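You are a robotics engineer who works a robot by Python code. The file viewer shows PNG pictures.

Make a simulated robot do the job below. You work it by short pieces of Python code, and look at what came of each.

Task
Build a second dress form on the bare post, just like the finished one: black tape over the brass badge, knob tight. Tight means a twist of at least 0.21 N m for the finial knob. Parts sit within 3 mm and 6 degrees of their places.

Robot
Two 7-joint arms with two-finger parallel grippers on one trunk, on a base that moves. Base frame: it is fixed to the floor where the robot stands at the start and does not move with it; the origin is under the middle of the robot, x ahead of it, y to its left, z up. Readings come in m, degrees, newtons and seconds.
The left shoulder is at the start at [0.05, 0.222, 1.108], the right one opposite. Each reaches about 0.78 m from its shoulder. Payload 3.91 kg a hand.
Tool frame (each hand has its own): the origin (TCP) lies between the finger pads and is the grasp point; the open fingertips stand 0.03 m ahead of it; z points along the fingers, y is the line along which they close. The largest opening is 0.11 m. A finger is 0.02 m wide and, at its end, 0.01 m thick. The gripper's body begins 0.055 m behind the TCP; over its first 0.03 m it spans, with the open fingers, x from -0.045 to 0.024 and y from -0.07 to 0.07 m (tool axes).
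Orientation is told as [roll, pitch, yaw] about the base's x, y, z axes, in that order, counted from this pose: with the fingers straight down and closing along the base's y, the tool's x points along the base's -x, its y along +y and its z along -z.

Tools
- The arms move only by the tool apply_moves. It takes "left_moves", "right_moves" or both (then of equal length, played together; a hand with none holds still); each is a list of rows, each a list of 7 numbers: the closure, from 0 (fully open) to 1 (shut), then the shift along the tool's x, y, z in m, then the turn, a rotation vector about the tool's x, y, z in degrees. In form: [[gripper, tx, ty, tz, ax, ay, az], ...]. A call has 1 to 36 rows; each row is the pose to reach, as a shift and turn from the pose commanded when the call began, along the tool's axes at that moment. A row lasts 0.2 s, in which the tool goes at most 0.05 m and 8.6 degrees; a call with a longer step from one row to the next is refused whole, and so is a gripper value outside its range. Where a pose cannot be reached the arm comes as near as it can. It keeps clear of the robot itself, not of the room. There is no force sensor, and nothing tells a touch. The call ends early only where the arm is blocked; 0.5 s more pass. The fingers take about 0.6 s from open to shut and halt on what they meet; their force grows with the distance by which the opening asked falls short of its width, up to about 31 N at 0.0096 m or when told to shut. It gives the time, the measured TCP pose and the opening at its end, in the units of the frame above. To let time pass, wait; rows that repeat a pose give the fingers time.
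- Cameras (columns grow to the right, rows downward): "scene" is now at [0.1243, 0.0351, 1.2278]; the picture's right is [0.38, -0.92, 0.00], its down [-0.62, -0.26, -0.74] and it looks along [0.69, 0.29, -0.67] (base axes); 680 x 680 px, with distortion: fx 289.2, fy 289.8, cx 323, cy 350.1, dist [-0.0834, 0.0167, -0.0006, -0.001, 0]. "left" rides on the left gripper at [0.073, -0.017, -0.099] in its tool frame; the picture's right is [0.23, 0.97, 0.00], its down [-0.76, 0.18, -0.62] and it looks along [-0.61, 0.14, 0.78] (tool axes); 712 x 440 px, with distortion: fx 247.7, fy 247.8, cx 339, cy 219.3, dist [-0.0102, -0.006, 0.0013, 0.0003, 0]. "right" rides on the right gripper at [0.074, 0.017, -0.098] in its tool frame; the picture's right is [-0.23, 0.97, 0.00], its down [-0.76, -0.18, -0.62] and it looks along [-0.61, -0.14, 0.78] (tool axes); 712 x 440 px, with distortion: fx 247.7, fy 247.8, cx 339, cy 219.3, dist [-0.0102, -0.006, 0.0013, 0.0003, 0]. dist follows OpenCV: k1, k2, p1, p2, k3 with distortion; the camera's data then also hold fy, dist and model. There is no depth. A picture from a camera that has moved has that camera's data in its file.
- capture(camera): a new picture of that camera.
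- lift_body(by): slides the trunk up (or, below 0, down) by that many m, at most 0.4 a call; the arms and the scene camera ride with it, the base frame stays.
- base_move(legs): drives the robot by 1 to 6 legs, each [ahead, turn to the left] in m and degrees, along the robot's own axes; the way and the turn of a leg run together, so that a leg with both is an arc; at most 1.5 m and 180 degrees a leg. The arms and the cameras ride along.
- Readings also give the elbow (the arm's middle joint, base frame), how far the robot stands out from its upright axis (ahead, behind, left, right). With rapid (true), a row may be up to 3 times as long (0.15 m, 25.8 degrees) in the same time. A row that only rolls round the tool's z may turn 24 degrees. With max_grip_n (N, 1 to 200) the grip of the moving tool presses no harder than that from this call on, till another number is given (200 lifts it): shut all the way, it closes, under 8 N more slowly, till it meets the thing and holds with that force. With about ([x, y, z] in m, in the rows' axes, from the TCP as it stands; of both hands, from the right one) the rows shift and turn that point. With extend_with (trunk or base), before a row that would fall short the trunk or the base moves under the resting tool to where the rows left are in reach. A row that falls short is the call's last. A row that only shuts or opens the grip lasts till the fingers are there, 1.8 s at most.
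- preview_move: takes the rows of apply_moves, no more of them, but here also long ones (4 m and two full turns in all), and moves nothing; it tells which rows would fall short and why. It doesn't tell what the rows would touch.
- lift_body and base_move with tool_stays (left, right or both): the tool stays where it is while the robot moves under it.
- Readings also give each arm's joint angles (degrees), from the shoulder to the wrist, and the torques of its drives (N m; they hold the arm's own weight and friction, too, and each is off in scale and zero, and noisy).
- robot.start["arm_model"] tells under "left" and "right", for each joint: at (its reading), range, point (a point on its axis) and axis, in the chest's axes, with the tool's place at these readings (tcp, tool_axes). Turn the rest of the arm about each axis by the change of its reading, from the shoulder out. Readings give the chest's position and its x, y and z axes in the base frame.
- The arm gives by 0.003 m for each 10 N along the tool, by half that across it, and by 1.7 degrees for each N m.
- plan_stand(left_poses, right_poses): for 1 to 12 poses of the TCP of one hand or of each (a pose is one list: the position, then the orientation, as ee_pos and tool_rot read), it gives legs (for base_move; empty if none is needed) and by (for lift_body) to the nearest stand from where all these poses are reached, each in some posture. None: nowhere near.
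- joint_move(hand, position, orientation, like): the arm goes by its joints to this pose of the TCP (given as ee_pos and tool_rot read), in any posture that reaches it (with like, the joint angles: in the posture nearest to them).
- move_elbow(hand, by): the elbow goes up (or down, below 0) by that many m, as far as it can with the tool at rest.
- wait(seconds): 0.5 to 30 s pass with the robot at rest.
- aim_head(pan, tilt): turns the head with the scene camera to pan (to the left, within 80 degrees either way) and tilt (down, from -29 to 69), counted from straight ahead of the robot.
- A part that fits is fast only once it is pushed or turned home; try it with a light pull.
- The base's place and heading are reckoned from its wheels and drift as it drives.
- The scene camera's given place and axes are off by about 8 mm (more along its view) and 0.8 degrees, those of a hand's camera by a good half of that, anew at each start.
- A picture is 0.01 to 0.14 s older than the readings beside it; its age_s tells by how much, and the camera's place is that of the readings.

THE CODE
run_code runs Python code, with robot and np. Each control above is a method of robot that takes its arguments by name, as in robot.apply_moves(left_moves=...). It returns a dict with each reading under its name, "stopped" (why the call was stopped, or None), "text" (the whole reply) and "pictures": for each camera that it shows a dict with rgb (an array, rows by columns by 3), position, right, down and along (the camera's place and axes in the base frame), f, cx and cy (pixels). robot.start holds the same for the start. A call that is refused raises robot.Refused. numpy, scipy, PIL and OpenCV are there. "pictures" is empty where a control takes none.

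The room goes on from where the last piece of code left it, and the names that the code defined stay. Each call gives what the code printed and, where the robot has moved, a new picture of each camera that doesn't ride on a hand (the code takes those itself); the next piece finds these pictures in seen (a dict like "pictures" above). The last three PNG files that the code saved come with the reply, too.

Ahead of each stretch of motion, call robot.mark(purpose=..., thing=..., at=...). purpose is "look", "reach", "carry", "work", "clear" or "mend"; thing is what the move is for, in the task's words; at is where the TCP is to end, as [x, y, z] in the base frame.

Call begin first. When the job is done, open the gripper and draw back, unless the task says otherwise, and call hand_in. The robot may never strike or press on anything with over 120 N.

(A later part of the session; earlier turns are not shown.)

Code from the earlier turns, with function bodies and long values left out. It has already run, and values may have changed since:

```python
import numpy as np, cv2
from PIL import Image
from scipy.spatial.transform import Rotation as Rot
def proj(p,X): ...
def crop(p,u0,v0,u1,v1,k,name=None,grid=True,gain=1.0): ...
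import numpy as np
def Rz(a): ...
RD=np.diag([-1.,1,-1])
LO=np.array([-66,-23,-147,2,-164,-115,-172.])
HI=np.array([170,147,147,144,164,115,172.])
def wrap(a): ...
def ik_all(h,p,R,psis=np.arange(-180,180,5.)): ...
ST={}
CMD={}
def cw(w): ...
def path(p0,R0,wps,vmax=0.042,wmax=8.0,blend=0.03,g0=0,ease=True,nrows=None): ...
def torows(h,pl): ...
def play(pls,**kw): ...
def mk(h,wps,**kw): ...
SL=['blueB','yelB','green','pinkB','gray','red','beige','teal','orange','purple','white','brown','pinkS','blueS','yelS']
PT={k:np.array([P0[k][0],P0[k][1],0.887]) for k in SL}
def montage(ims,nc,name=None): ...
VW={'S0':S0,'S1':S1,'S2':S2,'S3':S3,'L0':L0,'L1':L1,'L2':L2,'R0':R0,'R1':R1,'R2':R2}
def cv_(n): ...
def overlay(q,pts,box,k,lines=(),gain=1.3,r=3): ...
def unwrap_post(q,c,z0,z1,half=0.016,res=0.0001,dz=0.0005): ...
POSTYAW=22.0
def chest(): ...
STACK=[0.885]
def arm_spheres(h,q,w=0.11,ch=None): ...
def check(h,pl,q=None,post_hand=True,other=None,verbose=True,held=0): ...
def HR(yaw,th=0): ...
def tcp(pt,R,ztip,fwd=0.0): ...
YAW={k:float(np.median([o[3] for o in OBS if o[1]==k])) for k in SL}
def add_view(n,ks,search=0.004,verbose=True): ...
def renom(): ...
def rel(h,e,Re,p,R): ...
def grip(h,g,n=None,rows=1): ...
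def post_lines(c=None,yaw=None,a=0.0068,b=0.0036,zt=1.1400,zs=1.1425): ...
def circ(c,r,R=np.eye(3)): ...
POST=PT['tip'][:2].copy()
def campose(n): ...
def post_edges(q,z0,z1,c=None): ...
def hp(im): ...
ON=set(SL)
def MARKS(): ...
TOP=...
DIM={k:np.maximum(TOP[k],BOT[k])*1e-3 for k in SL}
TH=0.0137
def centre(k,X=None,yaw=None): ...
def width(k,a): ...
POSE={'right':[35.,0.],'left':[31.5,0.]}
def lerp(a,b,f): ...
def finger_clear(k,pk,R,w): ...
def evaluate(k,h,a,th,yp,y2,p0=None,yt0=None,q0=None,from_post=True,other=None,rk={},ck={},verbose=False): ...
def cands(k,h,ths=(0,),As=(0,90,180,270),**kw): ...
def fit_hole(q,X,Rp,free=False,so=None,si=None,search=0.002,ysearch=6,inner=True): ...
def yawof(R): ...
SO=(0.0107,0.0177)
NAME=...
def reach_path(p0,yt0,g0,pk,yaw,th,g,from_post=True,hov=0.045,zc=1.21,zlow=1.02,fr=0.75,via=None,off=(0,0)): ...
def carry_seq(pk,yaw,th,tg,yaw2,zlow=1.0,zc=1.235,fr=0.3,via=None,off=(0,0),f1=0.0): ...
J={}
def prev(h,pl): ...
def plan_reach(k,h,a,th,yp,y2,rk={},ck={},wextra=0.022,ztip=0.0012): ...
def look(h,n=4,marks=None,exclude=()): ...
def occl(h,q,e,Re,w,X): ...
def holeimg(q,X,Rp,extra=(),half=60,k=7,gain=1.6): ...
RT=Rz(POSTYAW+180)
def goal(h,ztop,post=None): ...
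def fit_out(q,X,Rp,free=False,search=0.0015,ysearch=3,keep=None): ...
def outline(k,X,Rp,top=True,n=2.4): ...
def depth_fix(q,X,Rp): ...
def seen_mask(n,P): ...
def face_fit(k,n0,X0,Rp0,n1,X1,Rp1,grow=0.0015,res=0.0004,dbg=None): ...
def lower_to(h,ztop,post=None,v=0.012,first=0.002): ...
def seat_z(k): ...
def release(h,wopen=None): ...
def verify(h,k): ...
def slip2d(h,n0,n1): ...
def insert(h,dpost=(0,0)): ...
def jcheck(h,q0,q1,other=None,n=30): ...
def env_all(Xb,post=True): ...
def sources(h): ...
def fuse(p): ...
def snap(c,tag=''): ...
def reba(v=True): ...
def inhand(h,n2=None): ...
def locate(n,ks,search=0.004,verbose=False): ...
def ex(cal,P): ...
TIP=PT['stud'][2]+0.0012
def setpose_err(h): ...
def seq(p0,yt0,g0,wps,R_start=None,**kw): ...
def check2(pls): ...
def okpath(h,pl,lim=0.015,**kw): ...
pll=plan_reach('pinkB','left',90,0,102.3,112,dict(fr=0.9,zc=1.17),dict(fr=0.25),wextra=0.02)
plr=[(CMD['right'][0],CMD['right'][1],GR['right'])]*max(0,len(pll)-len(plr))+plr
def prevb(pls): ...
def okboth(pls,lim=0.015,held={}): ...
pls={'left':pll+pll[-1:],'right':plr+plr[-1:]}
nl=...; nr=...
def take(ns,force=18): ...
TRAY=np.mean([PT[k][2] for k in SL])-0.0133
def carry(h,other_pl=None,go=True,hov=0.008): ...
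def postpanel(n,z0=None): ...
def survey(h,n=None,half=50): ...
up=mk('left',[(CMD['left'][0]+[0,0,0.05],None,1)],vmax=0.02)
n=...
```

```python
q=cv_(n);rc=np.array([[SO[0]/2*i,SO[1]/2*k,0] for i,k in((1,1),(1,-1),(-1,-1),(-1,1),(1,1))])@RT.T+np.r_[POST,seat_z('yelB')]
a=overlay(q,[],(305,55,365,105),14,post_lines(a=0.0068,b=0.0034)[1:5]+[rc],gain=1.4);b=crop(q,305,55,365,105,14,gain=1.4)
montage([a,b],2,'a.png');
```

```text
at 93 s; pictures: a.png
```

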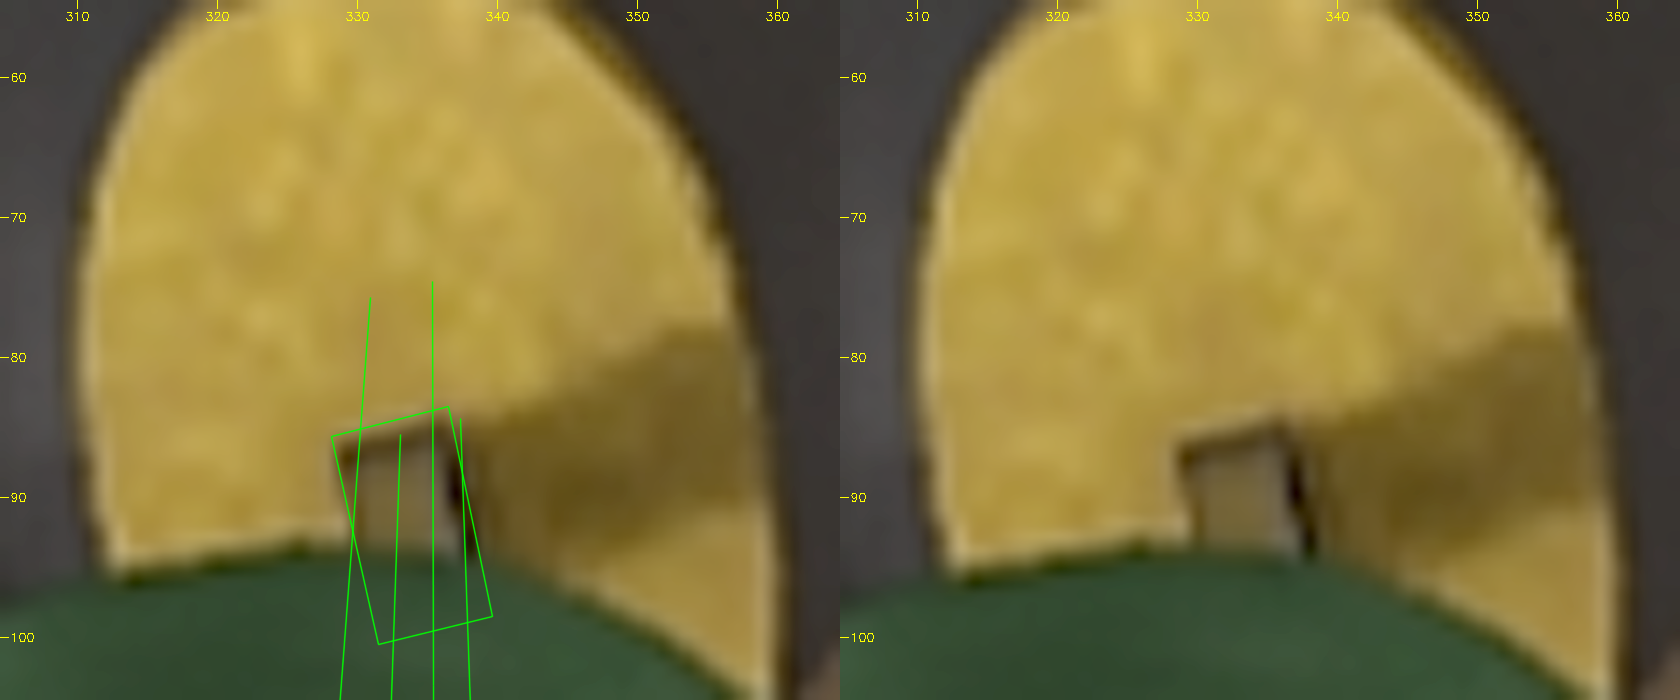

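```python
def lower_to(h,ztop,post=None,v=0.010,first=0.002):
    j=J[h];L=j['last'];tg,R=goal(h,ztop,post);pc,Rc=rel(h,L['e'],L['Re'],tg,R);c0=CMD[h][0];print('correction mm',((pc-c0)*1e3).round(1),'deg',Rot.from_matrix(Rc@CMD[h][1].T).as_rotvec(degrees=True).round(1))
    a=np.r_[pc[:2],c0[2]-first];play({h:[(a,Rc,1)]+path(a,Rc,[(pc,Rc,1)],vmax=v,g0=1)+[(pc,Rc,1)]})
def stud_fit(n):
    """sideways and lengthwise shift of the stud's outline in a hand picture -> post position in that picture's frame"""
    q=cv_(n);I=np.log(q['rgb'].astype(np.float32).mean(2)+8);best_=(-1,None);az=np.arctan2(*(POST-q['position'][:2])[::-1]);u=np.array([np.cos(az),np.sin(az),0]);l=np.array([-u[1],u[0],0])
    t=np.radians(np.linspace(-90,90,19));N=np.cos(t)[:,None]*u+np.sin(t)[:,None]*l
    P=np.vstack([N*0.003+[0,0,TIP-0.0012]]+[np.array([s*l*0.003+[0,0,TIP-0.0012-z] for z in np.linspace(0.001,0.006,6)]) for s in(-1,1)]);Nn=np.vstack([N]+[np.tile(s*l,(6,1)) for s in(-1,1)])
    smp=lambda X:(lambda uv:cv2.remap(I,uv[None,:,0],uv[None,:,1],cv2.INTER_CUBIC)[0])(proj(q,X).astype(np.float32))
    for a in np.arange(-0.002,0.00201,0.0001):
        for b in np.arange(-0.002,0.00201,0.0001):
            X=P+np.r_[POST,0]+a*u+b*l;d=smp(X-Nn*0.00045)-smp(X+Nn*0.00045);s=np.mean(np.sqrt(np.maximum(d,0)+0.15*np.maximum(-d,0)))
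            if s>best_[0]: best_=(s,POST+(a*u+b*l)[:2])
    return best_[1],round(float(best_[0]),2)
def survey2(h):
    j=J[h];n=look(h);q=cv_(n);e,Re=campose(n);X=e+Re@j['hole'];Rp=Re@j['Rp'];sh,cc=slip2d(h,j['last']['n'],n);ps,s=stud_fit(n);mid=X-Rp[:,2]*TH*0.5
    print('slip px',sh,cc,'hole',X,'stud-model mm',((ps-POST)*1e3).round(1),s,'stud-hole (along,across)',(Rz(-POSTYAW)[:2,:2]@(ps-mid[:2])*1e3).round(2),'yaw err',round(wrap(yawof(Rp)-POSTYAW-180),1),'tilt',np.degrees(Rp[:2,2]).round(1))
    j['last']=dict(n=n,e=e,Re=Re,X=X,Rp=Rp,slip=abs(sh).max(),cc=cc,ps=ps)
    a=holeimg(q,X,Rp,[circ(np.r_[ps,TIP],0.002),circ(np.r_[ps,TIP-0.0012],0.003)],half=22,k=14,gain=1.6);u,v=proj(q,X)[0].astype(int);b=crop(q,u-22,v-22,u+22,v+22,14,gain=1.6);montage([a,b],2,'a.png');return n
for nn in['R108','L119','L121','L123']: ps,s=stud_fit(nn);print(nn,proj(cv_(nn),np.r_[ps,TIP-0.0012]),s)
lower_to('right',1.1605);n=survey2('right')
```

```text
R108 [[342.1588 185.6192]] 1.25
L119 [[341.4229 194.716 ]] 1.08
L121 [[340.4756 198.2227]] 1.23
L123 [[339.9991 199.9478]] 1.16
correction mm [  0.7   0.4 -26.6] deg [-0.   0.2 -0. ]
right t 93.8 p [0.4895 0.3539 1.1804] rpy [0.5, -0.3, -67.4] w 0.0571 err mm [-0.8  0.6 -0.3] deg [ 0.03 -0.17  0.12] 
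   q [138.4, -6.2, -119.9, 83.9, 145.0, -71.6, 165.5] tq [10.19, 6.3, 2.32, -5.22, -0.36, 0.07, -0.22] elb [0.5164, 0.0762, 1.4474] chest [0.2098, 0.0923, 1.2332] stop None
R142 4 marks, rms px 0.05 shift mm [ 0.4 -0.4 -0.1]
slip px [0 0] 0.94 hole [0.4886 0.353  1.1608] stud-model mm [ 0.6 -0.5] 1.2 stud-hole (along,across) [-0.89 -0.31] yaw err 0.0 tilt [-0.  0.]
at 94 s; pictures: scene, a.png
```

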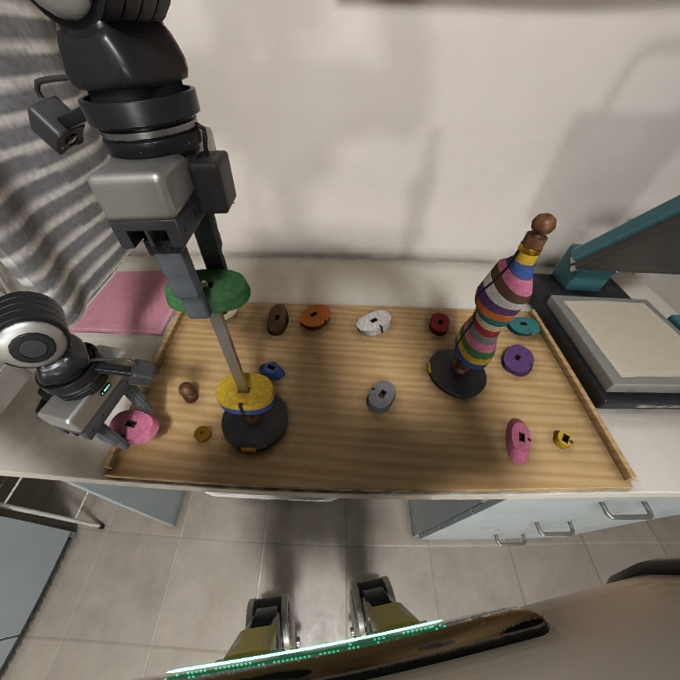

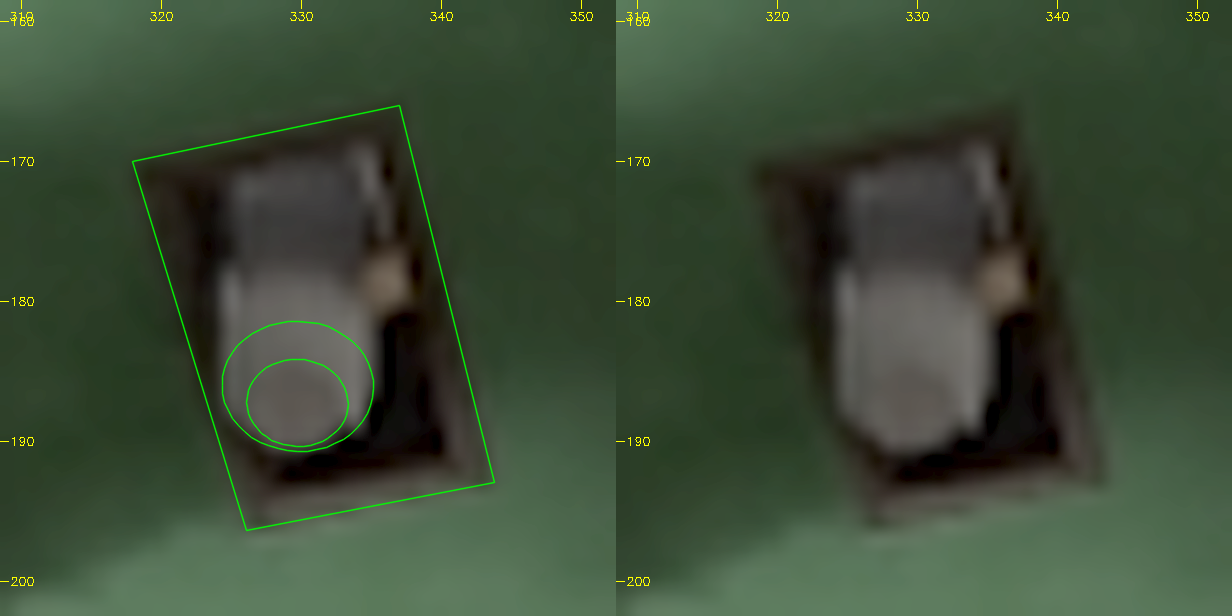

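```python
U22=np.array([np.cos(np.radians(22)),np.sin(np.radians(22))])
def insert(h,bias=-0.0005):
    j=J[h];L=j['last'];tg,R=goal(h,L['X'][2],L['ps']+bias*U22);pc,Rc=rel(h,L['e'],L['Re'],tg,R);print('correction mm',((pc-CMD[h][0])*1e3).round(1))
    zt=max(1.139,seat_z(j['k'])+0.002);dz=L['X'][2]-zt
    play({h:[(pc-[0,0,z*dz],Rc,1) for z in (0.06,0.2,0.4,0.68,1)]})
    n=look(h,3);e,Re=campose(n);X=e+Re@j['hole'];Rp=Re@j['Rp'];sh,cc=slip2d(h,L['n'],n)
    print('on post: top z',round(X[2],4),'slip px',sh,'corr',cc)
    Image.fromarray(holeimg(cv_(n),X,Rp,[outline(j['k'],X,Rp)],half=75,k=5,gain=1.5)).save('b.png');j['on']=dict(X=X,n=n)
    return abs(sh).max()<=1 and cc>0.3 and abs(X[2]-zt)<0.0025
def release(h,wopen=None,bias=-0.0005):
    j=J[h];k=j['k'];X=j['on']['X'];c0,Rc=CMD[h]
    zt=max(1.1035,seat_z(k)+0.003);d=X[2]-zt
    if d>0.001: play({h:mk(h,[(c0+np.r_[bias*U22*d/0.035,-d],Rc,1)],vmax=0.018)})
    robot.mark(purpose="clear",thing=NAME[k],at=CMD[h][0].tolist())
    grip(h,cw(min(0.11,wopen or width(k,j['a'])+0.02)),rows=2);j['held']=False;STACK[0]=seat_z(k)
    return verify(h,k)
def verify(h,k):
    n=look(h);ns=look('scene');X=np.r_[POST,seat_z(k)];ims=[];j=J[h]
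    try:
        X3,Rp3,z,cc=face_fit(k,j['n0'],j['X0'],j['Rp0'],n,X,RT,-0.002 if TOP[k][2]>20 else 0.0);print('seat: off mm',z[:3].round(1),'tilt/yaw',z[3:].round(1),'corr',cc,'top z',round(X3[2],4))
    except Exception as ex_: print('seat fit failed',ex_)
    for nn in (n,ns):
        q=cv_(nn);u,v=proj(q,X)[0].astype(int);hf=75 if nn==n else 50;u0,v0=max(0,u-hf),max(0,v-hf)
        ims.append(cv2.resize(overlay(q,[],(u0,v0,u0+2*hf,v0+2*hf),6,[outline(k,X,RT)],gain=1.4),(750,750)))
    montage(ims,2,'a.png');return n
if insert('right'): n=release('right')
```

```text
correction mm [-1.2 -0.8 -0. ]
right t 95.3 p [0.4903 0.3518 1.1589] rpy [0.6, -0.3, -67.5] w 0.0571 err mm [ 1.1 -0.7  0. ] deg [ 0.05 -0.31  0.06] 
   q [137.7, -6.9, -121.5, 86.3, 144.5, -67.8, 166.4] tq [9.99, 5.15, 3.1, -4.99, 0.04, -0.16, -0.24] elb [0.5155, 0.0786, 1.4446] chest [0.2102, 0.0923, 1.2332] stop None
R143 4 marks, rms px 0.05 shift mm [ 0.2 -0.1  0.2]
on post: top z 1.1394 slip px [0 0] corr 0.87
right t 96.4 p [0.4895 0.3512 1.1249] rpy [0.9, -0.3, -67.5] w 0.0571 err mm [ 0.8 -1.1  1.9] deg [ 0.16 -0.58  0.06] 
   q [134.9, -8.0, -123.4, 88.9, 141.9, -62.7, 168.3] tq [9.89, 5.22, 2.79, -3.06, 0.16, -0.3, -0.17] elb [0.5219, 0.089, 1.4344] chest [0.2103, 0.0926, 1.2332] stop None
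right t 97.2 p [0.4908 0.3516 1.1232] rpy [0.3, -0.2, -67.6] w 0.0791 err mm [ 2.1 -0.7  0.2] deg [ 0.02  0.01 -0.04] 
   q [134.5, -7.8, -123.4, 88.8, 142.0, -62.9, 168.1] tq [10.49, 4.78, 3.0, -4.72, -0.02, -0.02, -0.19] elb [0.5234, 0.0916, 1.4289] chest [0.2101, 0.0923, 1.2332] stop None
R144 5 marks, rms px 0.08 shift mm [-0.4 -0.2 -0.7]
S145 10 marks, rms px 0.07 shift mm [ 0.3  0.4 -0.5]
seat: off mm [-0.4 -0.   3. ] tilt/yaw [-1.4 -0.4 -0.3] corr 0.54 top z 0.9826
at 97 s; pictures: scene, b.png, a.png
```

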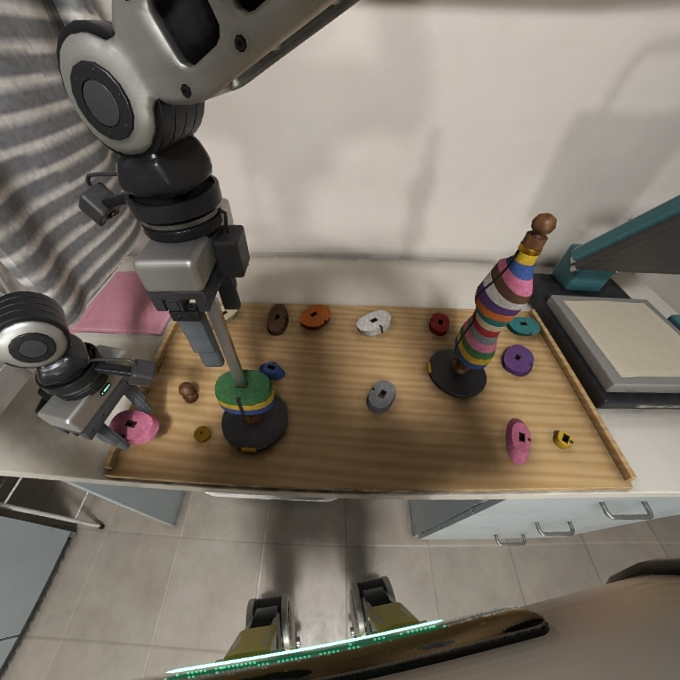

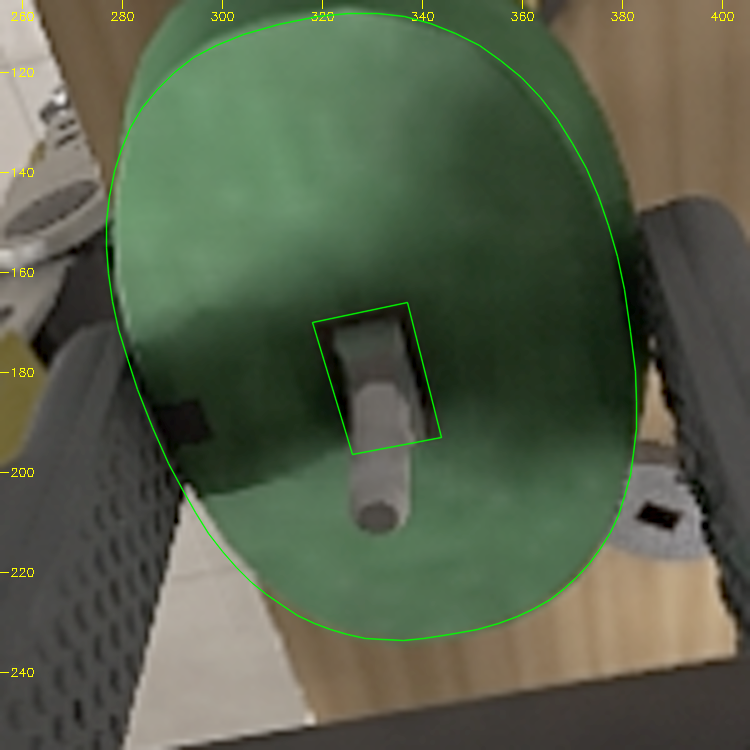

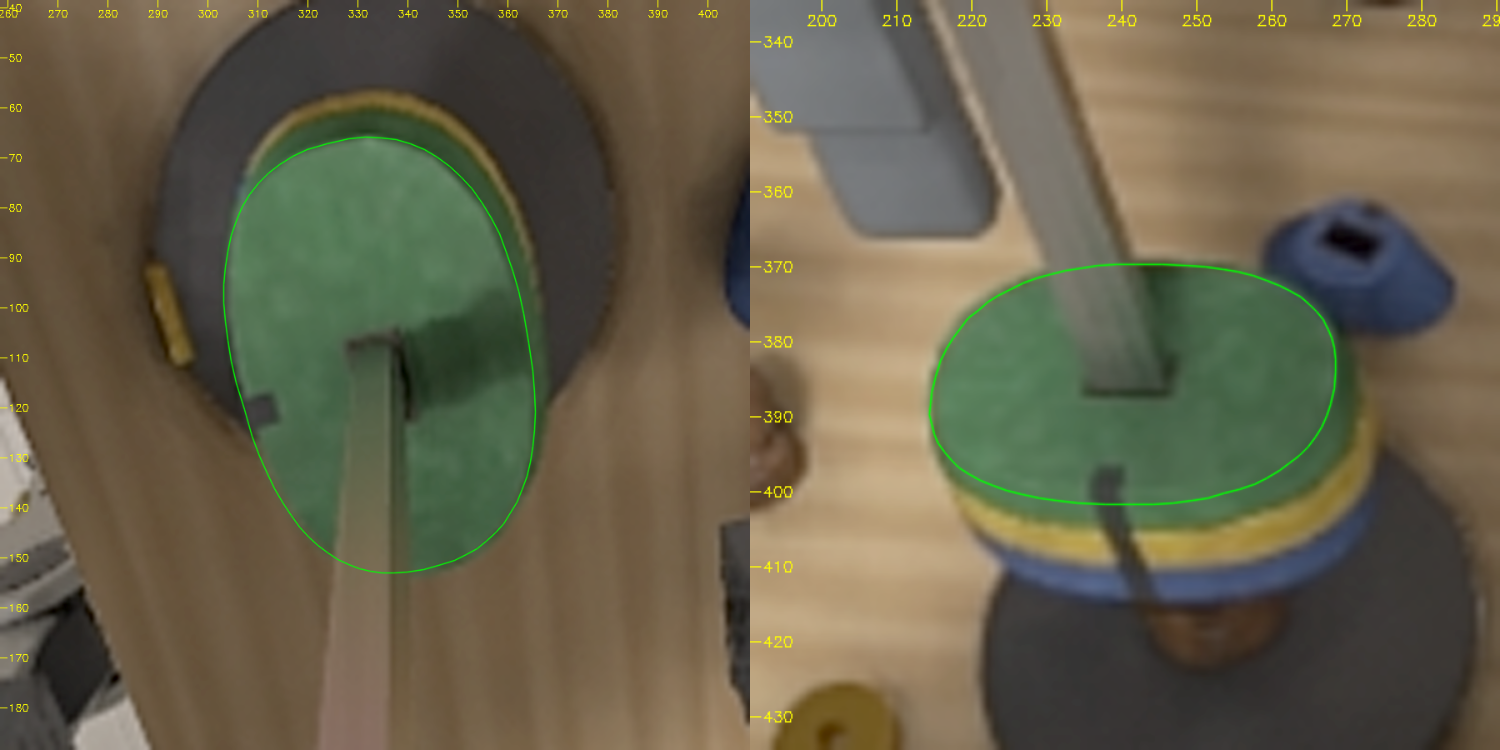

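```python
def seat_z(k): return 0.9405+TH*(SL.index(k)+1)
STACK[0]=seat_z('pinkB');og=cands('gray','right',(0,10),(0,90,180),ck=dict(fr=0.35));STACK[0]=seat_z('green')
```

```text
{'a': 90, 'th': 0, 'yp': -11, 'y2': 112, 'rows': 45, 'jm': [27, 14, 21, 28, 14, 17, 6], 'cl': {}, 'fing': (81, 'fbase')}
{'a': 180, 'th': 0, 'yp': 79, 'y2': 202, 'rows': 54, 'jm': [28, 14, 23, 28, 14, 17, 6], 'cl': {}, 'fing': (65, 'fbase')}
{'a': 90, 'th': 10, 'yp': -11, 'y2': 112, 'rows': 46, 'jm': [27, 14, 20, 22, 14, 23, 6], 'cl': {}, 'fing': (80, 'fbase')}
{'a': 180, 'th': 10, 'yp': 79, 'y2': 202, 'rows': 55, 'jm': [28, 14, 22, 21, 14, 15, 6], 'cl': {}, 'fing': (64, 'fbase')}
at 97 s; pictures: none, as the robot has not moved
```

```python
def carry(h,other_pl=None,go=True,hov=0.008,delay=0):
    j=J[h];tg,R=goal(h,TIP+TH+hov);y2=j['y2']+wrap(yawof(R@RD)-j['y2']);c0,R0_=CMD[h]
    pl=carry_seq(c0,j['yp'],j['th'],tg,y2,**j['ck']);n=len(pl);d1=Rot.from_matrix(R@HR(y2,j['th']).T).as_rotvec()
    pl=[(p,Rot.from_rotvec(d1*np.clip((i-2)/(n-6),0,1)).as_matrix()@R_,1) for i,(p,R_,g) in enumerate(pl)];pl=[(c0,R0_,1)]*delay+pl+pl[-1:]
    pls={h:pl,**(other_pl or {})};chk={x:[(p,R_,cw(width(J[x]['k'],J[x]['a'])) if g==1 else g) for p,R_,g in v] for x,v in pls.items()}
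    if not okboth(chk,0.012,{h:DIM[j['k']][2]}) or not go: print('NOT RUN');return False
    robot.mark(purpose="carry",thing=NAME[j['k']]+' onto the post',at=[tg[0],tg[1],1.12])
    r=play(pls);POSE[h]=[y2,j['th']];return not r['stopped']
plr=plan_reach('gray','right',90,0,-10.8,112,{},dict(fr=0.35));plr+=plr[-1:]
J['left']['ck']=dict(fr=0.1,zlow=1.04)
if carry('left',{'right':plr},delay=5):
    POSE['right']=[-10.8,0];n=survey('left')
```

```text
left 22 rows; end q [ 138.   25. -116.  104.  132.  -80.  146.] psi 54 jm [32. 48. 27. 20. 32. 15. 24.] {'shirt/hand': (33, 4), 'shirt/arm': (65, 4), 'post/hand': (55, 14), 'shirt/held': (65, 8), 'other': (-55, 20)}
right 16 rows; end q [ 102.   38. -124.  113.   88.  -62.  115.] psi 67 jm [27. 14. 21. 28. 14. 37.  6.] {'form/hand': (59, 13), 'form/arm': (46, 15), 'post/hand': (47, 3)}
between arms mm 80
preview: every row is in reach
left t 101.7 p [0.4887 0.3497 1.2071] rpy [0.6, 0.4, 112.1] w 0.0524 err mm [-0.5 -2.5  0.4] deg [-0.02  0.06 -0.09] 
   q [125.0, 28.2, -99.8, 103.9, 122.1, -90.1, 153.8] tq [9.69, -0.24, 5.66, -2.32, 0.04, 0.2, 0.04] elb [0.2645, 0.5299, 1.3857] chest [0.2102, 0.0922, 1.2328] stop None
right t 101.7 p [0.6213 0.1646 0.9448] rpy [0.2, -0.1, -10.7] w 0.0709 err mm [ 1.5  2.2 -2.3] deg [ 0.18 -0.14  0.1 ] 
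   q [103.1, 36.4, -125.7, 112.6, 89.3, -60.4, 115.3] tq [11.56, 0.43, 4.9, -0.6, -0.01, 0.0, -0.18] elb [0.6611, -0.0833, 1.2766] chest [0.2102, 0.0922, 1.2328] stop None
L146 3 marks, rms px 0.04 shift mm [0.3 0.1 0.1]
slip px [0 0] 0.44
hole [0.4874 0.3506 1.1882] post-hole mm [0.01 2.3 ] yaw err -0.0 tilt [ 0.1 -0. ]
S147 10 marks, rms px 0.1 shift mm [ 0.2  0.3 -0.4]
post edges [np.float64(0.0003), array([0.8256, 0.5643]), np.float64(0.0085), np.float64(0.0099)]
at 102 s; pictures: scene, a.png
```

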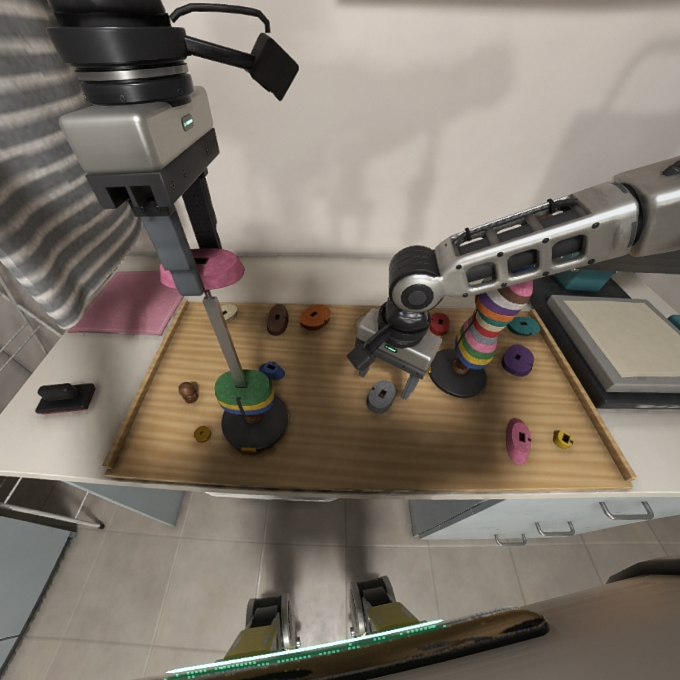

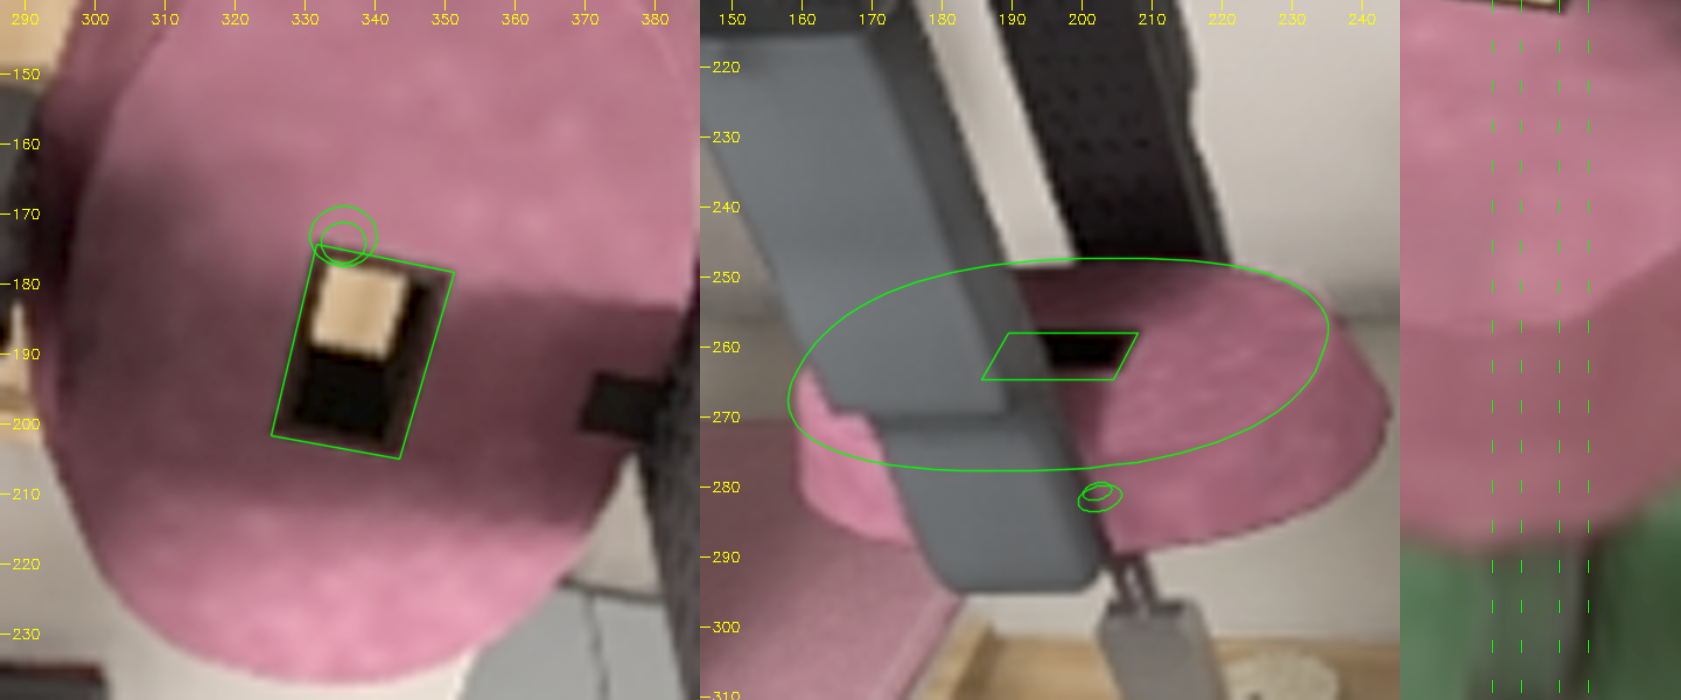

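```python
lower_to('left',1.1605,POST-0.001*U22);n=survey2('left')
```

```text
correction mm [ -0.9   1.9 -27.7] deg [-0.  -0.1  0. ]
left t 103.3 p [0.4889 0.3536 1.1804] rpy [0.5, 0.4, 112.1] w 0.0524 err mm [ 0.6 -0.5  1.4] deg [ 0.05  0.03 -0.09] 
   q [122.4, 29.3, -101.4, 106.8, 119.0, -87.1, 154.7] tq [9.92, 0.66, 5.97, -1.83, 0.08, 0.16, 0.07] elb [0.2667, 0.536, 1.3725] chest [0.2101, 0.0923, 1.2328] stop None
L148 3 marks, rms px 0.05 shift mm [ 0.4 -0.3 -0. ]
slip px [0 0] 0.95 hole [0.4869 0.3537 1.1604] stud-model mm [-0.6  0.1] 1.18 stud-hole (along,across) [-0.35 -0.7 ] yaw err 0.0 tilt [ 0. -0.]
at 103 s; pictures: scene, a.png
```

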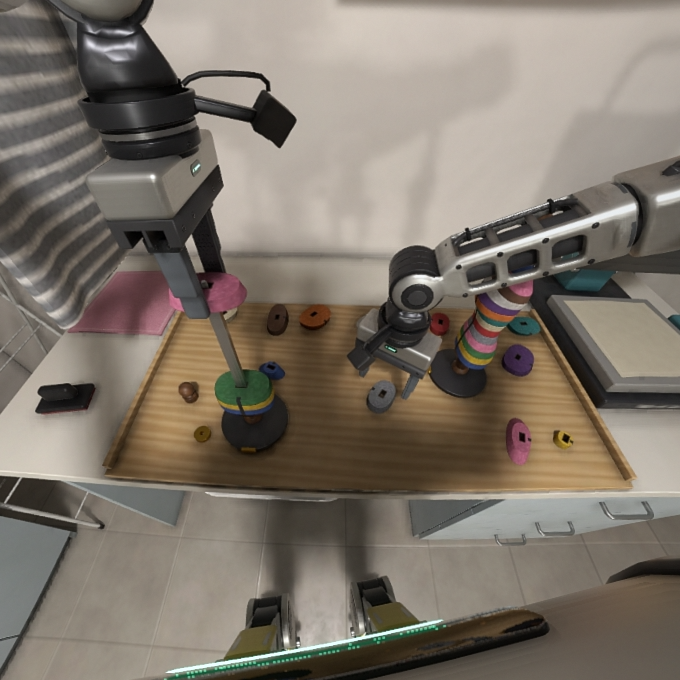

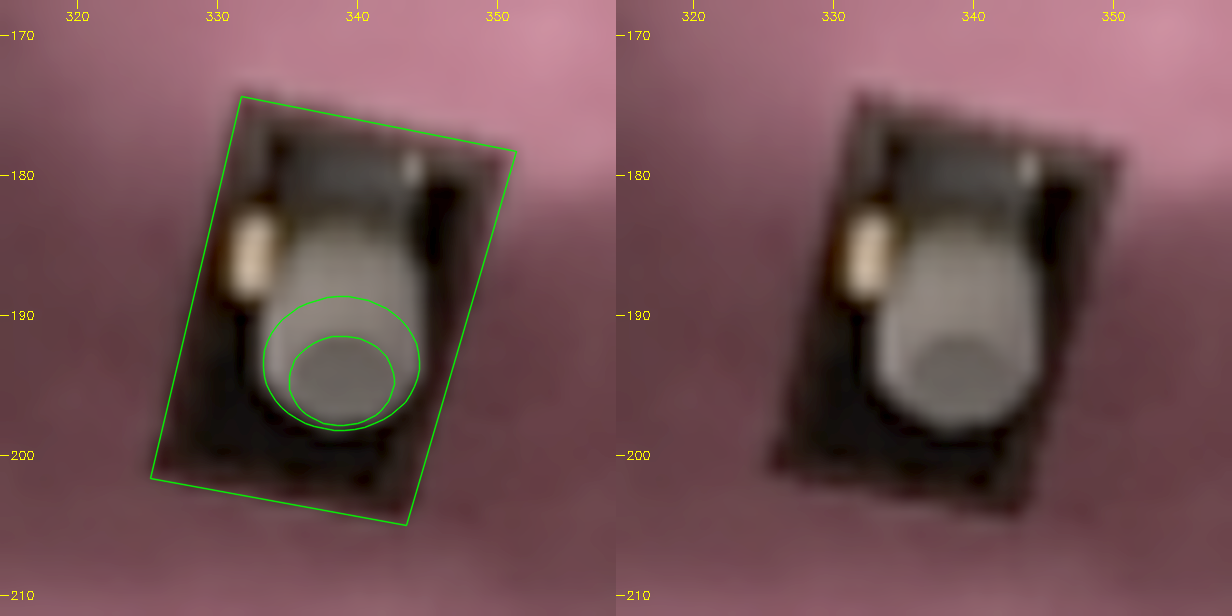

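```python
if insert('left',-0.0001): n=release('left',bias=0)
```

```text
correction mm [-0.2 -0.8  0. ]
left t 104.7 p [0.488  0.3527 1.1561] rpy [0.5, 0.4, 112.1] w 0.0524 err mm [-0.1 -0.6 -1.5] deg [ 0.07  0.05 -0.07] 
   q [121.0, 29.4, -103.6, 108.9, 116.8, -83.8, 155.6] tq [9.66, -0.46, 5.72, -1.97, 0.08, -0.04, 0.03] elb [0.2681, 0.5392, 1.3668] chest [0.2102, 0.0923, 1.2331] stop None
L149 3 marks, rms px 0.04 shift mm [-0.3 -0.4 -0. ]
on post: top z 1.1368 slip px [0 0] corr 0.87
left t 105.8 p [0.4879 0.351  1.1234] rpy [0.4, 0.4, 112.2] w 0.0524 err mm [-0.2 -2.3 -0.9] deg [ 0.1  -0.04  0.03] 
   q [117.9, 29.3, -105.7, 111.2, 112.7, -80.2, 157.4] tq [9.69, -0.94, 5.73, -0.59, 0.66, 0.04, 0.06] elb [0.2768, 0.544, 1.3532] chest [0.2104, 0.0925, 1.2331] stop None
left t 106.6 p [0.4876 0.351  1.1233] rpy [0.4, 0.4, 112.2] w 0.0754 err mm [-0.5 -2.3 -1. ] deg [ 0.1  -0.04  0.03] 
   q [117.9, 29.3, -105.7, 111.4, 112.7, -80.2, 157.5] tq [10.21, 0.41, 5.9, -1.77, 0.11, 0.08, -0.01] elb [0.2745, 0.5424, 1.355] chest [0.2101, 0.0923, 1.2331] stop None
L150 3 marks, rms px 0.04 shift mm [-0.3  0.1 -0.2]
Traceback (most recent call last):
  File "code48", line 30, in look
    locate(name,ks);return name
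    ~~~~~~^^^^^^^^^
  File "code67", line 12, in locate
    n0=len(OBS);VD.pop(n,None);add_view(n,ks,search,verbose);ob=OBS[n0:]
                               ~~~~~~~~^^^^^^^^^^^^^^^^^^^^^
  File "code30", line 8, in add_view
    X,yaw,sz,con,rms=fit_rect(q,PT[k],YAW[k],size=(0.0096,0.0165),search=search)
                     ~~~~~~~~^^^^^^^^^^^^^^^^^^^^^^^^^^^^^^^^^^^^^^^^^^^^^^^^^^^
  File "code17", line 27, in fit_rect
    m=msk(x,sz);am,bm,g=a[m],b[m],G[m];C=cov(x,am,bm,sz);bg=np.median(g[C<0.2]);fg=np.percentile(g[C>0.6],30)
                                                                                   ~~~~~~~~~~~~~^^^^^^^^^^^^^
IndexError: index -1 is out of bounds for axis 0 with size 0
at 107 s; pictures: scene, b.png
```

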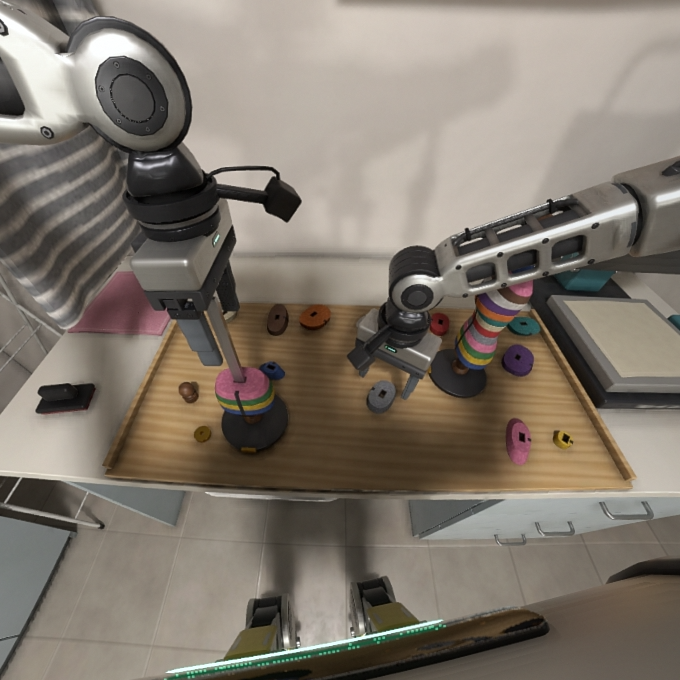

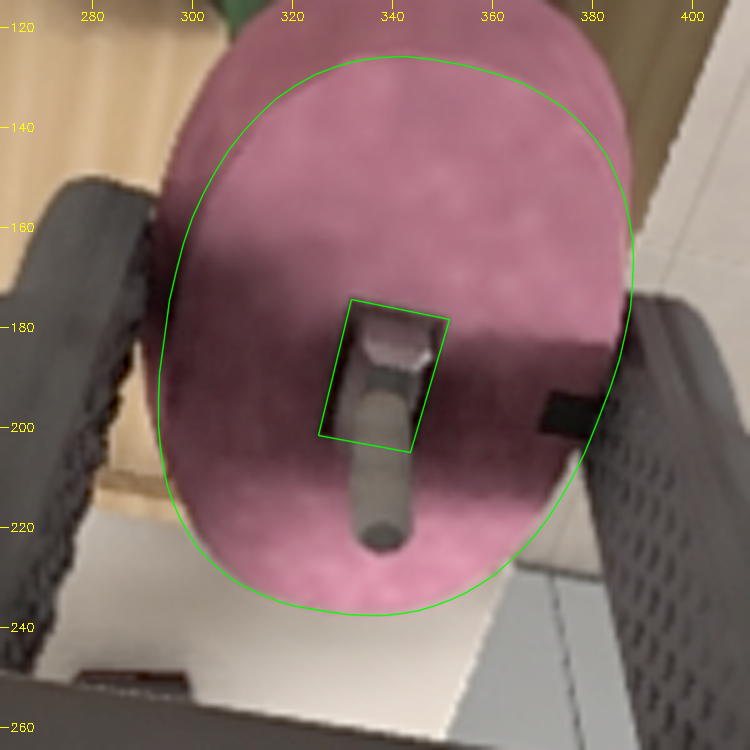

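```python
_add=add_view
def add_view(n,ks,search=0.004,verbose=True):
    for k in ks:
        try: _add(n,[k],search,verbose)
        except Exception: pass
n=verify('left','pinkB')
def cands(k,h,ths=(0,),As=(0,90,180,270),lim=-99,**kw):
    out=[];lo,hi=(-75,275) if h=='right' else (-190,150)
    for th in ths:
        for a in As:
            for yp in [wrap(YAW[k]+180+a)+m for m in(-360,0,360)]:
                for y2 in [wrap(POSTYAW+a)+m for m in(-360,0,360)]:
                    if not(lo-50<yp<hi+20 and lo<y2<hi+20) or abs(yp-y2)>230: continue
                    r=evaluate(k,h,a,th,yp,y2,**kw)
                    if r and min(list(r['cl'].values())+[99])>lim: out.append(r);print({x:v for x,v in r.items() if x not in('qend','qpick','pend')})
    return out
STACK[0]=seat_z('red');ob=cands('beige','left',(-30,-20,20,30),rk=dict(fr=0.7,zc=1.15,via=None),ck=dict(fr=0.4));STACK[0]=seat_z('pinkB')
```

```text
L152 3 marks, rms px 0.04 shift mm [-0.3  0.1 -0.2]
numpy/_core/fromnumeric.py:3860: RuntimeWarning: Mean of empty slice.
  return _methods._mean(a, axis=axis, dtype=dtype,
numpy/_core/_methods.py:144: RuntimeWarning: invalid value encountered in scalar divide
  ret = ret.dtype.type(ret / rcount)
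S153 9 marks, rms px 0.06 shift mm [ 0.4  0.4 -0.5]
seat: off mm [-0.   0.6  0.9] tilt/yaw [2.3 0.6 0.1] corr 0.7 top z 0.9962
{'a': 0, 'th': -30, 'yp': -111, 'y2': 22, 'rows': 65, 'jm': [37, 14, 6, 33, 14, 0, 17], 'cl': {'post/hand': 29}, 'fing': (44, 'rim')}
{'a': 0, 'th': -20, 'yp': -111, 'y2': 22, 'rows': 65, 'jm': [37, 24, 21, 34, 18, 6, 17], 'cl': {'post/hand': 28}, 'fing': (44, 'rim')}
{'a': 270, 'th': -20, 'yp': 159, 'y2': -68, 'rows': 58, 'jm': [28, 23, 15, 23, 18, 0, 17], 'cl': {'shirt/hand': 12, 'shirt/arm': -1, 'post/hand': 12}, 'fing': (47, 'rim')}
{'a': 90, 'th': 20, 'yp': -21, 'y2': 112, 'rows': 54, 'jm': [25, 27, 18, 33, 31, 17, 17], 'cl': {'shirt/hand': 24, 'shirt/arm': -2, 'post/hand': 23}, 'fing': (47, 'rim')}
{'a': 180, 'th': 20, 'yp': 69, 'y2': -158, 'rows': 58, 'jm': [38, 26, 24, 34, 25, 11, 17], 'cl': {'shirt/arm': 18, 'post/hand': 21}, 'fing': (44, 'rim')}
{'a': 90, 'th': 30, 'yp': -21, 'y2': 112, 'rows': 54, 'jm': [23, 18, 16, 34, 31, 15, 17], 'cl': {'shirt/hand': 12, 'shirt/arm': -19, 'post/hand': 23, 'post/held': -39}, 'fing': (46, 'rim')}
{'a': 180, 'th': 30, 'yp': 69, 'y2': -158, 'rows': 58, 'jm': [38, 28, 23, 34, 20, 3, 17], 'cl': {'shirt/arm': 0, 'post/hand': 21}, 'fing': (44, 'rim')}
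at 107 s; pictures: a.png
```

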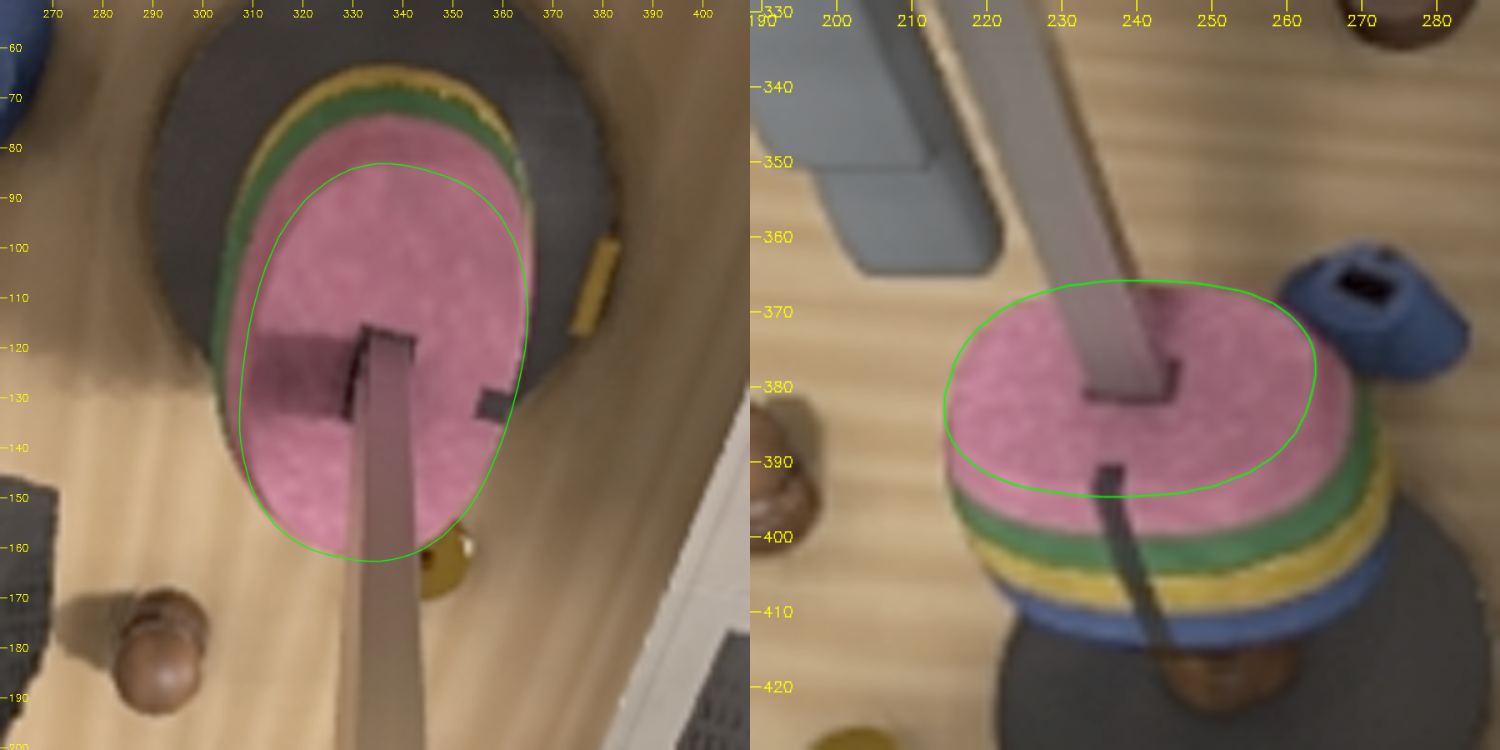

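```python
import warnings;warnings.filterwarnings('ignore')
STACK[0]=seat_z('red');ob=cands('beige','left',(-16,-13,13,16),(0,180),rk=dict(fr=0.7,zc=1.15,via=None),ck=dict(fr=0.4))
# static look at the red slice
STACK[0]=seat_z('gray');c,C=chest();res=[]
for th in(-40,-32,-25,-18,18,25,32,40):
    for lean in range(60,165,10):
        yaw=lean if th>0 else lean-180;R=HR(yaw,th);pk=tcp(centre('red'),R,TRAY+0.0012);Q,E,W,PS=ik_all('right',C.T@(pk-c),C.T@R,np.arange(30,131,10.))
        for q_,ps in zip(Q,PS):
            if q_[5]>0 or q_[1]>90: continue
            jm=np.minimum(q_-LO,HI-q_)
            if jm.min()<14: continue
            A,nh=arm_spheres('right',q_,0.075);d={k:(v-A[:,3]).min() for k,v in env_all(A[:,:3]).items()};res.append((round(min(d.values())*1e3),th,lean,ps,min(d,key=d.get),np.round(q_).tolist(),round(A[:nh,2].min()-0.8705,3)))
res.sort(reverse=True);seen_=set()
for r in res:
    if (r[1],r[2]) not in seen_ and r[0]>22: seen_.add((r[1],r[2]));print(r)
STACK[0]=seat_z('pinkB')
```

```text
{'a': 0, 'th': -16, 'yp': -111, 'y2': 22, 'rows': 65, 'jm': [36, 24, 22, 26, 21, 10, 17], 'cl': {'post/hand': 28}, 'fing': (44, 'rim')}
{'a': 0, 'th': -13, 'yp': -111, 'y2': 22, 'rows': 65, 'jm': [34, 22, 23, 17, 22, 11, 17], 'cl': {'post/hand': 28}, 'fing': (44, 'rim')}
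{'a': 180, 'th': 13, 'yp': 69, 'y2': -158, 'rows': 58, 'jm': [38, 21, 28, 17, 29, 14, 17], 'cl': {'shirt/arm': 24, 'post/hand': 21}, 'fing': (44, 'rim')}
{'a': 180, 'th': 16, 'yp': 69, 'y2': -158, 'rows': 58, 'jm': [38, 24, 27, 26, 27, 12, 17], 'cl': {'shirt/arm': 22, 'post/hand': 21}, 'fing': (44, 'rim')}
(23, -25, 130, np.float64(70.0), 'form', [78.0, 36.0, -106.0, 32.0, 130.0, -77.0, 69.0], np.float64(0.016))
at 107 s; pictures: none, as the robot has not moved
```

```python
STACK[0]=seat_z('gray');res=[]
for dzc in(0,-0.06,-0.12):
  cc_=c+[0,0,dzc]
  for th in(-45,-38,-32,-27,27,32,38):
    for lean in range(100,150,5):
        yaw=lean if th>0 else lean-180;R=HR(yaw,th);pk=tcp(centre('red'),R,TRAY+0.0012);Q,E,W,PS=ik_all('right',C.T@(pk-cc_),C.T@R,np.arange(50,121,10.))
        for q_,ps in zip(Q,PS):
            if q_[5]>0 or q_[1]>90: continue
            jm=np.minimum(q_-LO,HI-q_)
            if jm.min()<12: continue
            A,nh=arm_spheres('right',q_,0.072,(cc_,C));d={}
            for k,v in env_all(A[:,:3]).items(): v=v-A[:,3];d[k+'/h']=v[:nh].min();d[k+'/a']=v[nh:].min()
            res.append((round(min(d.values())*1e3),dzc,th,lean,int(ps),{k:round(v*1e3) for k,v in d.items() if v<0.05},np.round(q_).astype(int).tolist()))
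res.sort(key=lambda r:-r[0]);seen_=set();i=0
for r in res:
    if r[1:4] not in seen_ and i<25: seen_.add(r[1:4]);print(r);i+=1
STACK[0]=seat_z('pinkB')
```

```text
(27, -0.12, -27, 135, 70, {'form/h': 27, 'form/a': 27}, [94, 40, -113, 40, 133, -87, 71])
(26, -0.12, -38, 130, 70, {'form/h': 26, 'form/a': 27}, [89, 38, -110, 29, 143, -93, 68])
(26, -0.12, 27, 135, 70, {'form/h': 26, 'form/a': 27}, [94, 40, -113, 40, 133, -87, -109])
(26, -0.12, 38, 130, 70, {'form/h': 26, 'form/a': 27}, [89, 38, -110, 29, 143, -93, -112])
(25, -0.06, -32, 130, 60, {'form/h': 25, 'form/a': 29}, [86, 37, -119, 32, 147, -83, 66])
(25, -0.06, -27, 130, 60, {'form/h': 25, 'form/a': 31}, [90, 39, -121, 40, 142, -78, 70])
(25, -0.06, 32, 130, 60, {'form/h': 25, 'form/a': 29}, [86, 37, -119, 32, 147, -83, -114])
(25, -0.12, -32, 130, 60, {'form/h': 25, 'form/a': 34}, [96, 40, -124, 39, 148, -85, 70])
(25, -0.12, -27, 130, 60, {'form/h': 25, 'form/a': 33}, [99, 41, -126, 45, 143, -81, 74])
(25, -0.12, 32, 130, 60, {'form/h': 25, 'form/a': 34}, [96, 40, -124, 39, 148, -85, -110])
(24, 0, -32, 125, 60, {'form/h': 24, 'form/a': 28}, [77, 34, -115, 25, 147, -79, 65])
(24, 0, -27, 125, 60, {'form/h': 24, 'form/a': 31}, [81, 37, -117, 35, 142, -72, 70])
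(24, 0, 32, 125, 60, {'form/h': 24, 'form/a': 28}, [77, 34, -115, 25, 147, -79, -115])
(24, -0.06, -38, 125, 70, {'form/h': 24, 'form/a': 36}, [81, 39, -107, 29, 143, -86, 68])
(24, -0.06, -32, 125, 60, {'form/h': 24, 'form/a': 41}, [88, 40, -121, 39, 147, -78, 71])
(24, -0.06, -27, 125, 60, {'form/h': 24, 'form/a': 36}, [91, 41, -122, 45, 142, -74, 76])
(24, -0.06, 32, 125, 60, {'form/h': 24, 'form/a': 41}, [88, 40, -121, 39, 147, -78, -109])
(24, -0.06, 38, 125, 70, {'form/h': 24, 'form/a': 36}, [81, 39, -107, 29, 143, -86, -112])
(24, -0.12, -45, 125, 70, {'form/h': 24, 'form/a': 35}, [86, 40, -109, 27, 150, -94, 69])
(24, -0.12, -38, 125, 70, {'form/h': 24, 'form/a': 44}, [90, 43, -111, 38, 144, -87, 74])
(24, -0.12, -32, 125, 60, {'form/h': 24, 'form/a': 44}, [98, 43, -125, 44, 148, -80, 75])
(24, -0.12, -27, 125, 60, {'form/h': 24, 'form/a': 37}, [101, 43, -127, 49, 144, -77, 79])
(24, -0.12, 32, 125, 60, {'form/h': 24, 'form/a': 44}, [98, 43, -125, 44, 148, -80, -105])
(24, -0.12, 38, 125, 70, {'form/h': 24, 'form/a': 44}, [90, 43, -111, 38, 144, -87, -106])
(23, 0, -38, 120, 70, {'form/h': 23, 'form/a': 33}, [72, 35, -103, 22, 143, -81, 66])
at 107 s; pictures: none, as the robot has not moved
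```

```python
import inspect
import time
print({k:np.round(v,4) for k,v in DIM.items()})
print(TOP)
ns=look('scene');Image.fromarray(cv_(ns)['rgb']).resize((1020,1020)).save('a.png')
nr=look('right');Image.fromarray(cv_(nr)['rgb']).resize((1424,880)).save('b.png')
print(ST['left_joint angles'],ST['right_joint angles'])
```

```text
{'blueB': array([0.028, 0.033, 0.044]), 'yelB': array([0.028, 0.033, 0.044]), 'green': array([0.028 , 0.0315, 0.0425]), 'pinkB': array([0.027 , 0.0285, 0.0395]), 'gray': array([0.025, 0.024, 0.035]), 'red': array([0.0235, 0.02  , 0.031 ]), 'beige': array([0.026 , 0.022 , 0.0335]), 'teal': array([0.031 , 0.023 , 0.0365]), 'orange': array([0.036 , 0.025 , 0.0395]), 'purple': array([0.036, 0.026, 0.041]), 'white': array([0.031, 0.026, 0.045]), 'brown': array([0.0245, 0.025 , 0.045 ]), 'pinkS': array([0.019, 0.022, 0.044]), 'blueS': array([0.015 , 0.0175, 0.0275]), 'yelS': array([0.013 , 0.014 , 0.0145])}
{'blueB': (28, 33, 44), 'yelB': (28, 31.5, 42.5), 'green': (27, 28.5, 39.5), 'pinkB': (25, 24, 35), 'gray': (22, 20, 30.5), 'red': (23.5, 20, 31), 'beige': (26, 22, 33.5), 'teal': (31, 23, 36.5), 'orange': (36, 25, 39.5), 'purple': (31, 26, 41), 'white': (24.5, 25, 45), 'brown': (19, 22, 44), 'pinkS': (15, 17.5, 27.5), 'blueS': (13, 14, 14.5), 'yelS': (12, 13, 13)}
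S154 9 marks, rms px 0.05 shift mm [ 0.4  0.4 -0.5]
R155 2 marks, rms px 0.02 shift mm [ 0.   0.  -0.3]
[117.9, 29.3, -105.7, 111.4, 112.7, -80.2, 157.5] [103.0, 36.4, -125.7, 112.6, 89.2, -60.3, 115.3]
at 107 s; pictures: a.png, b.png
```

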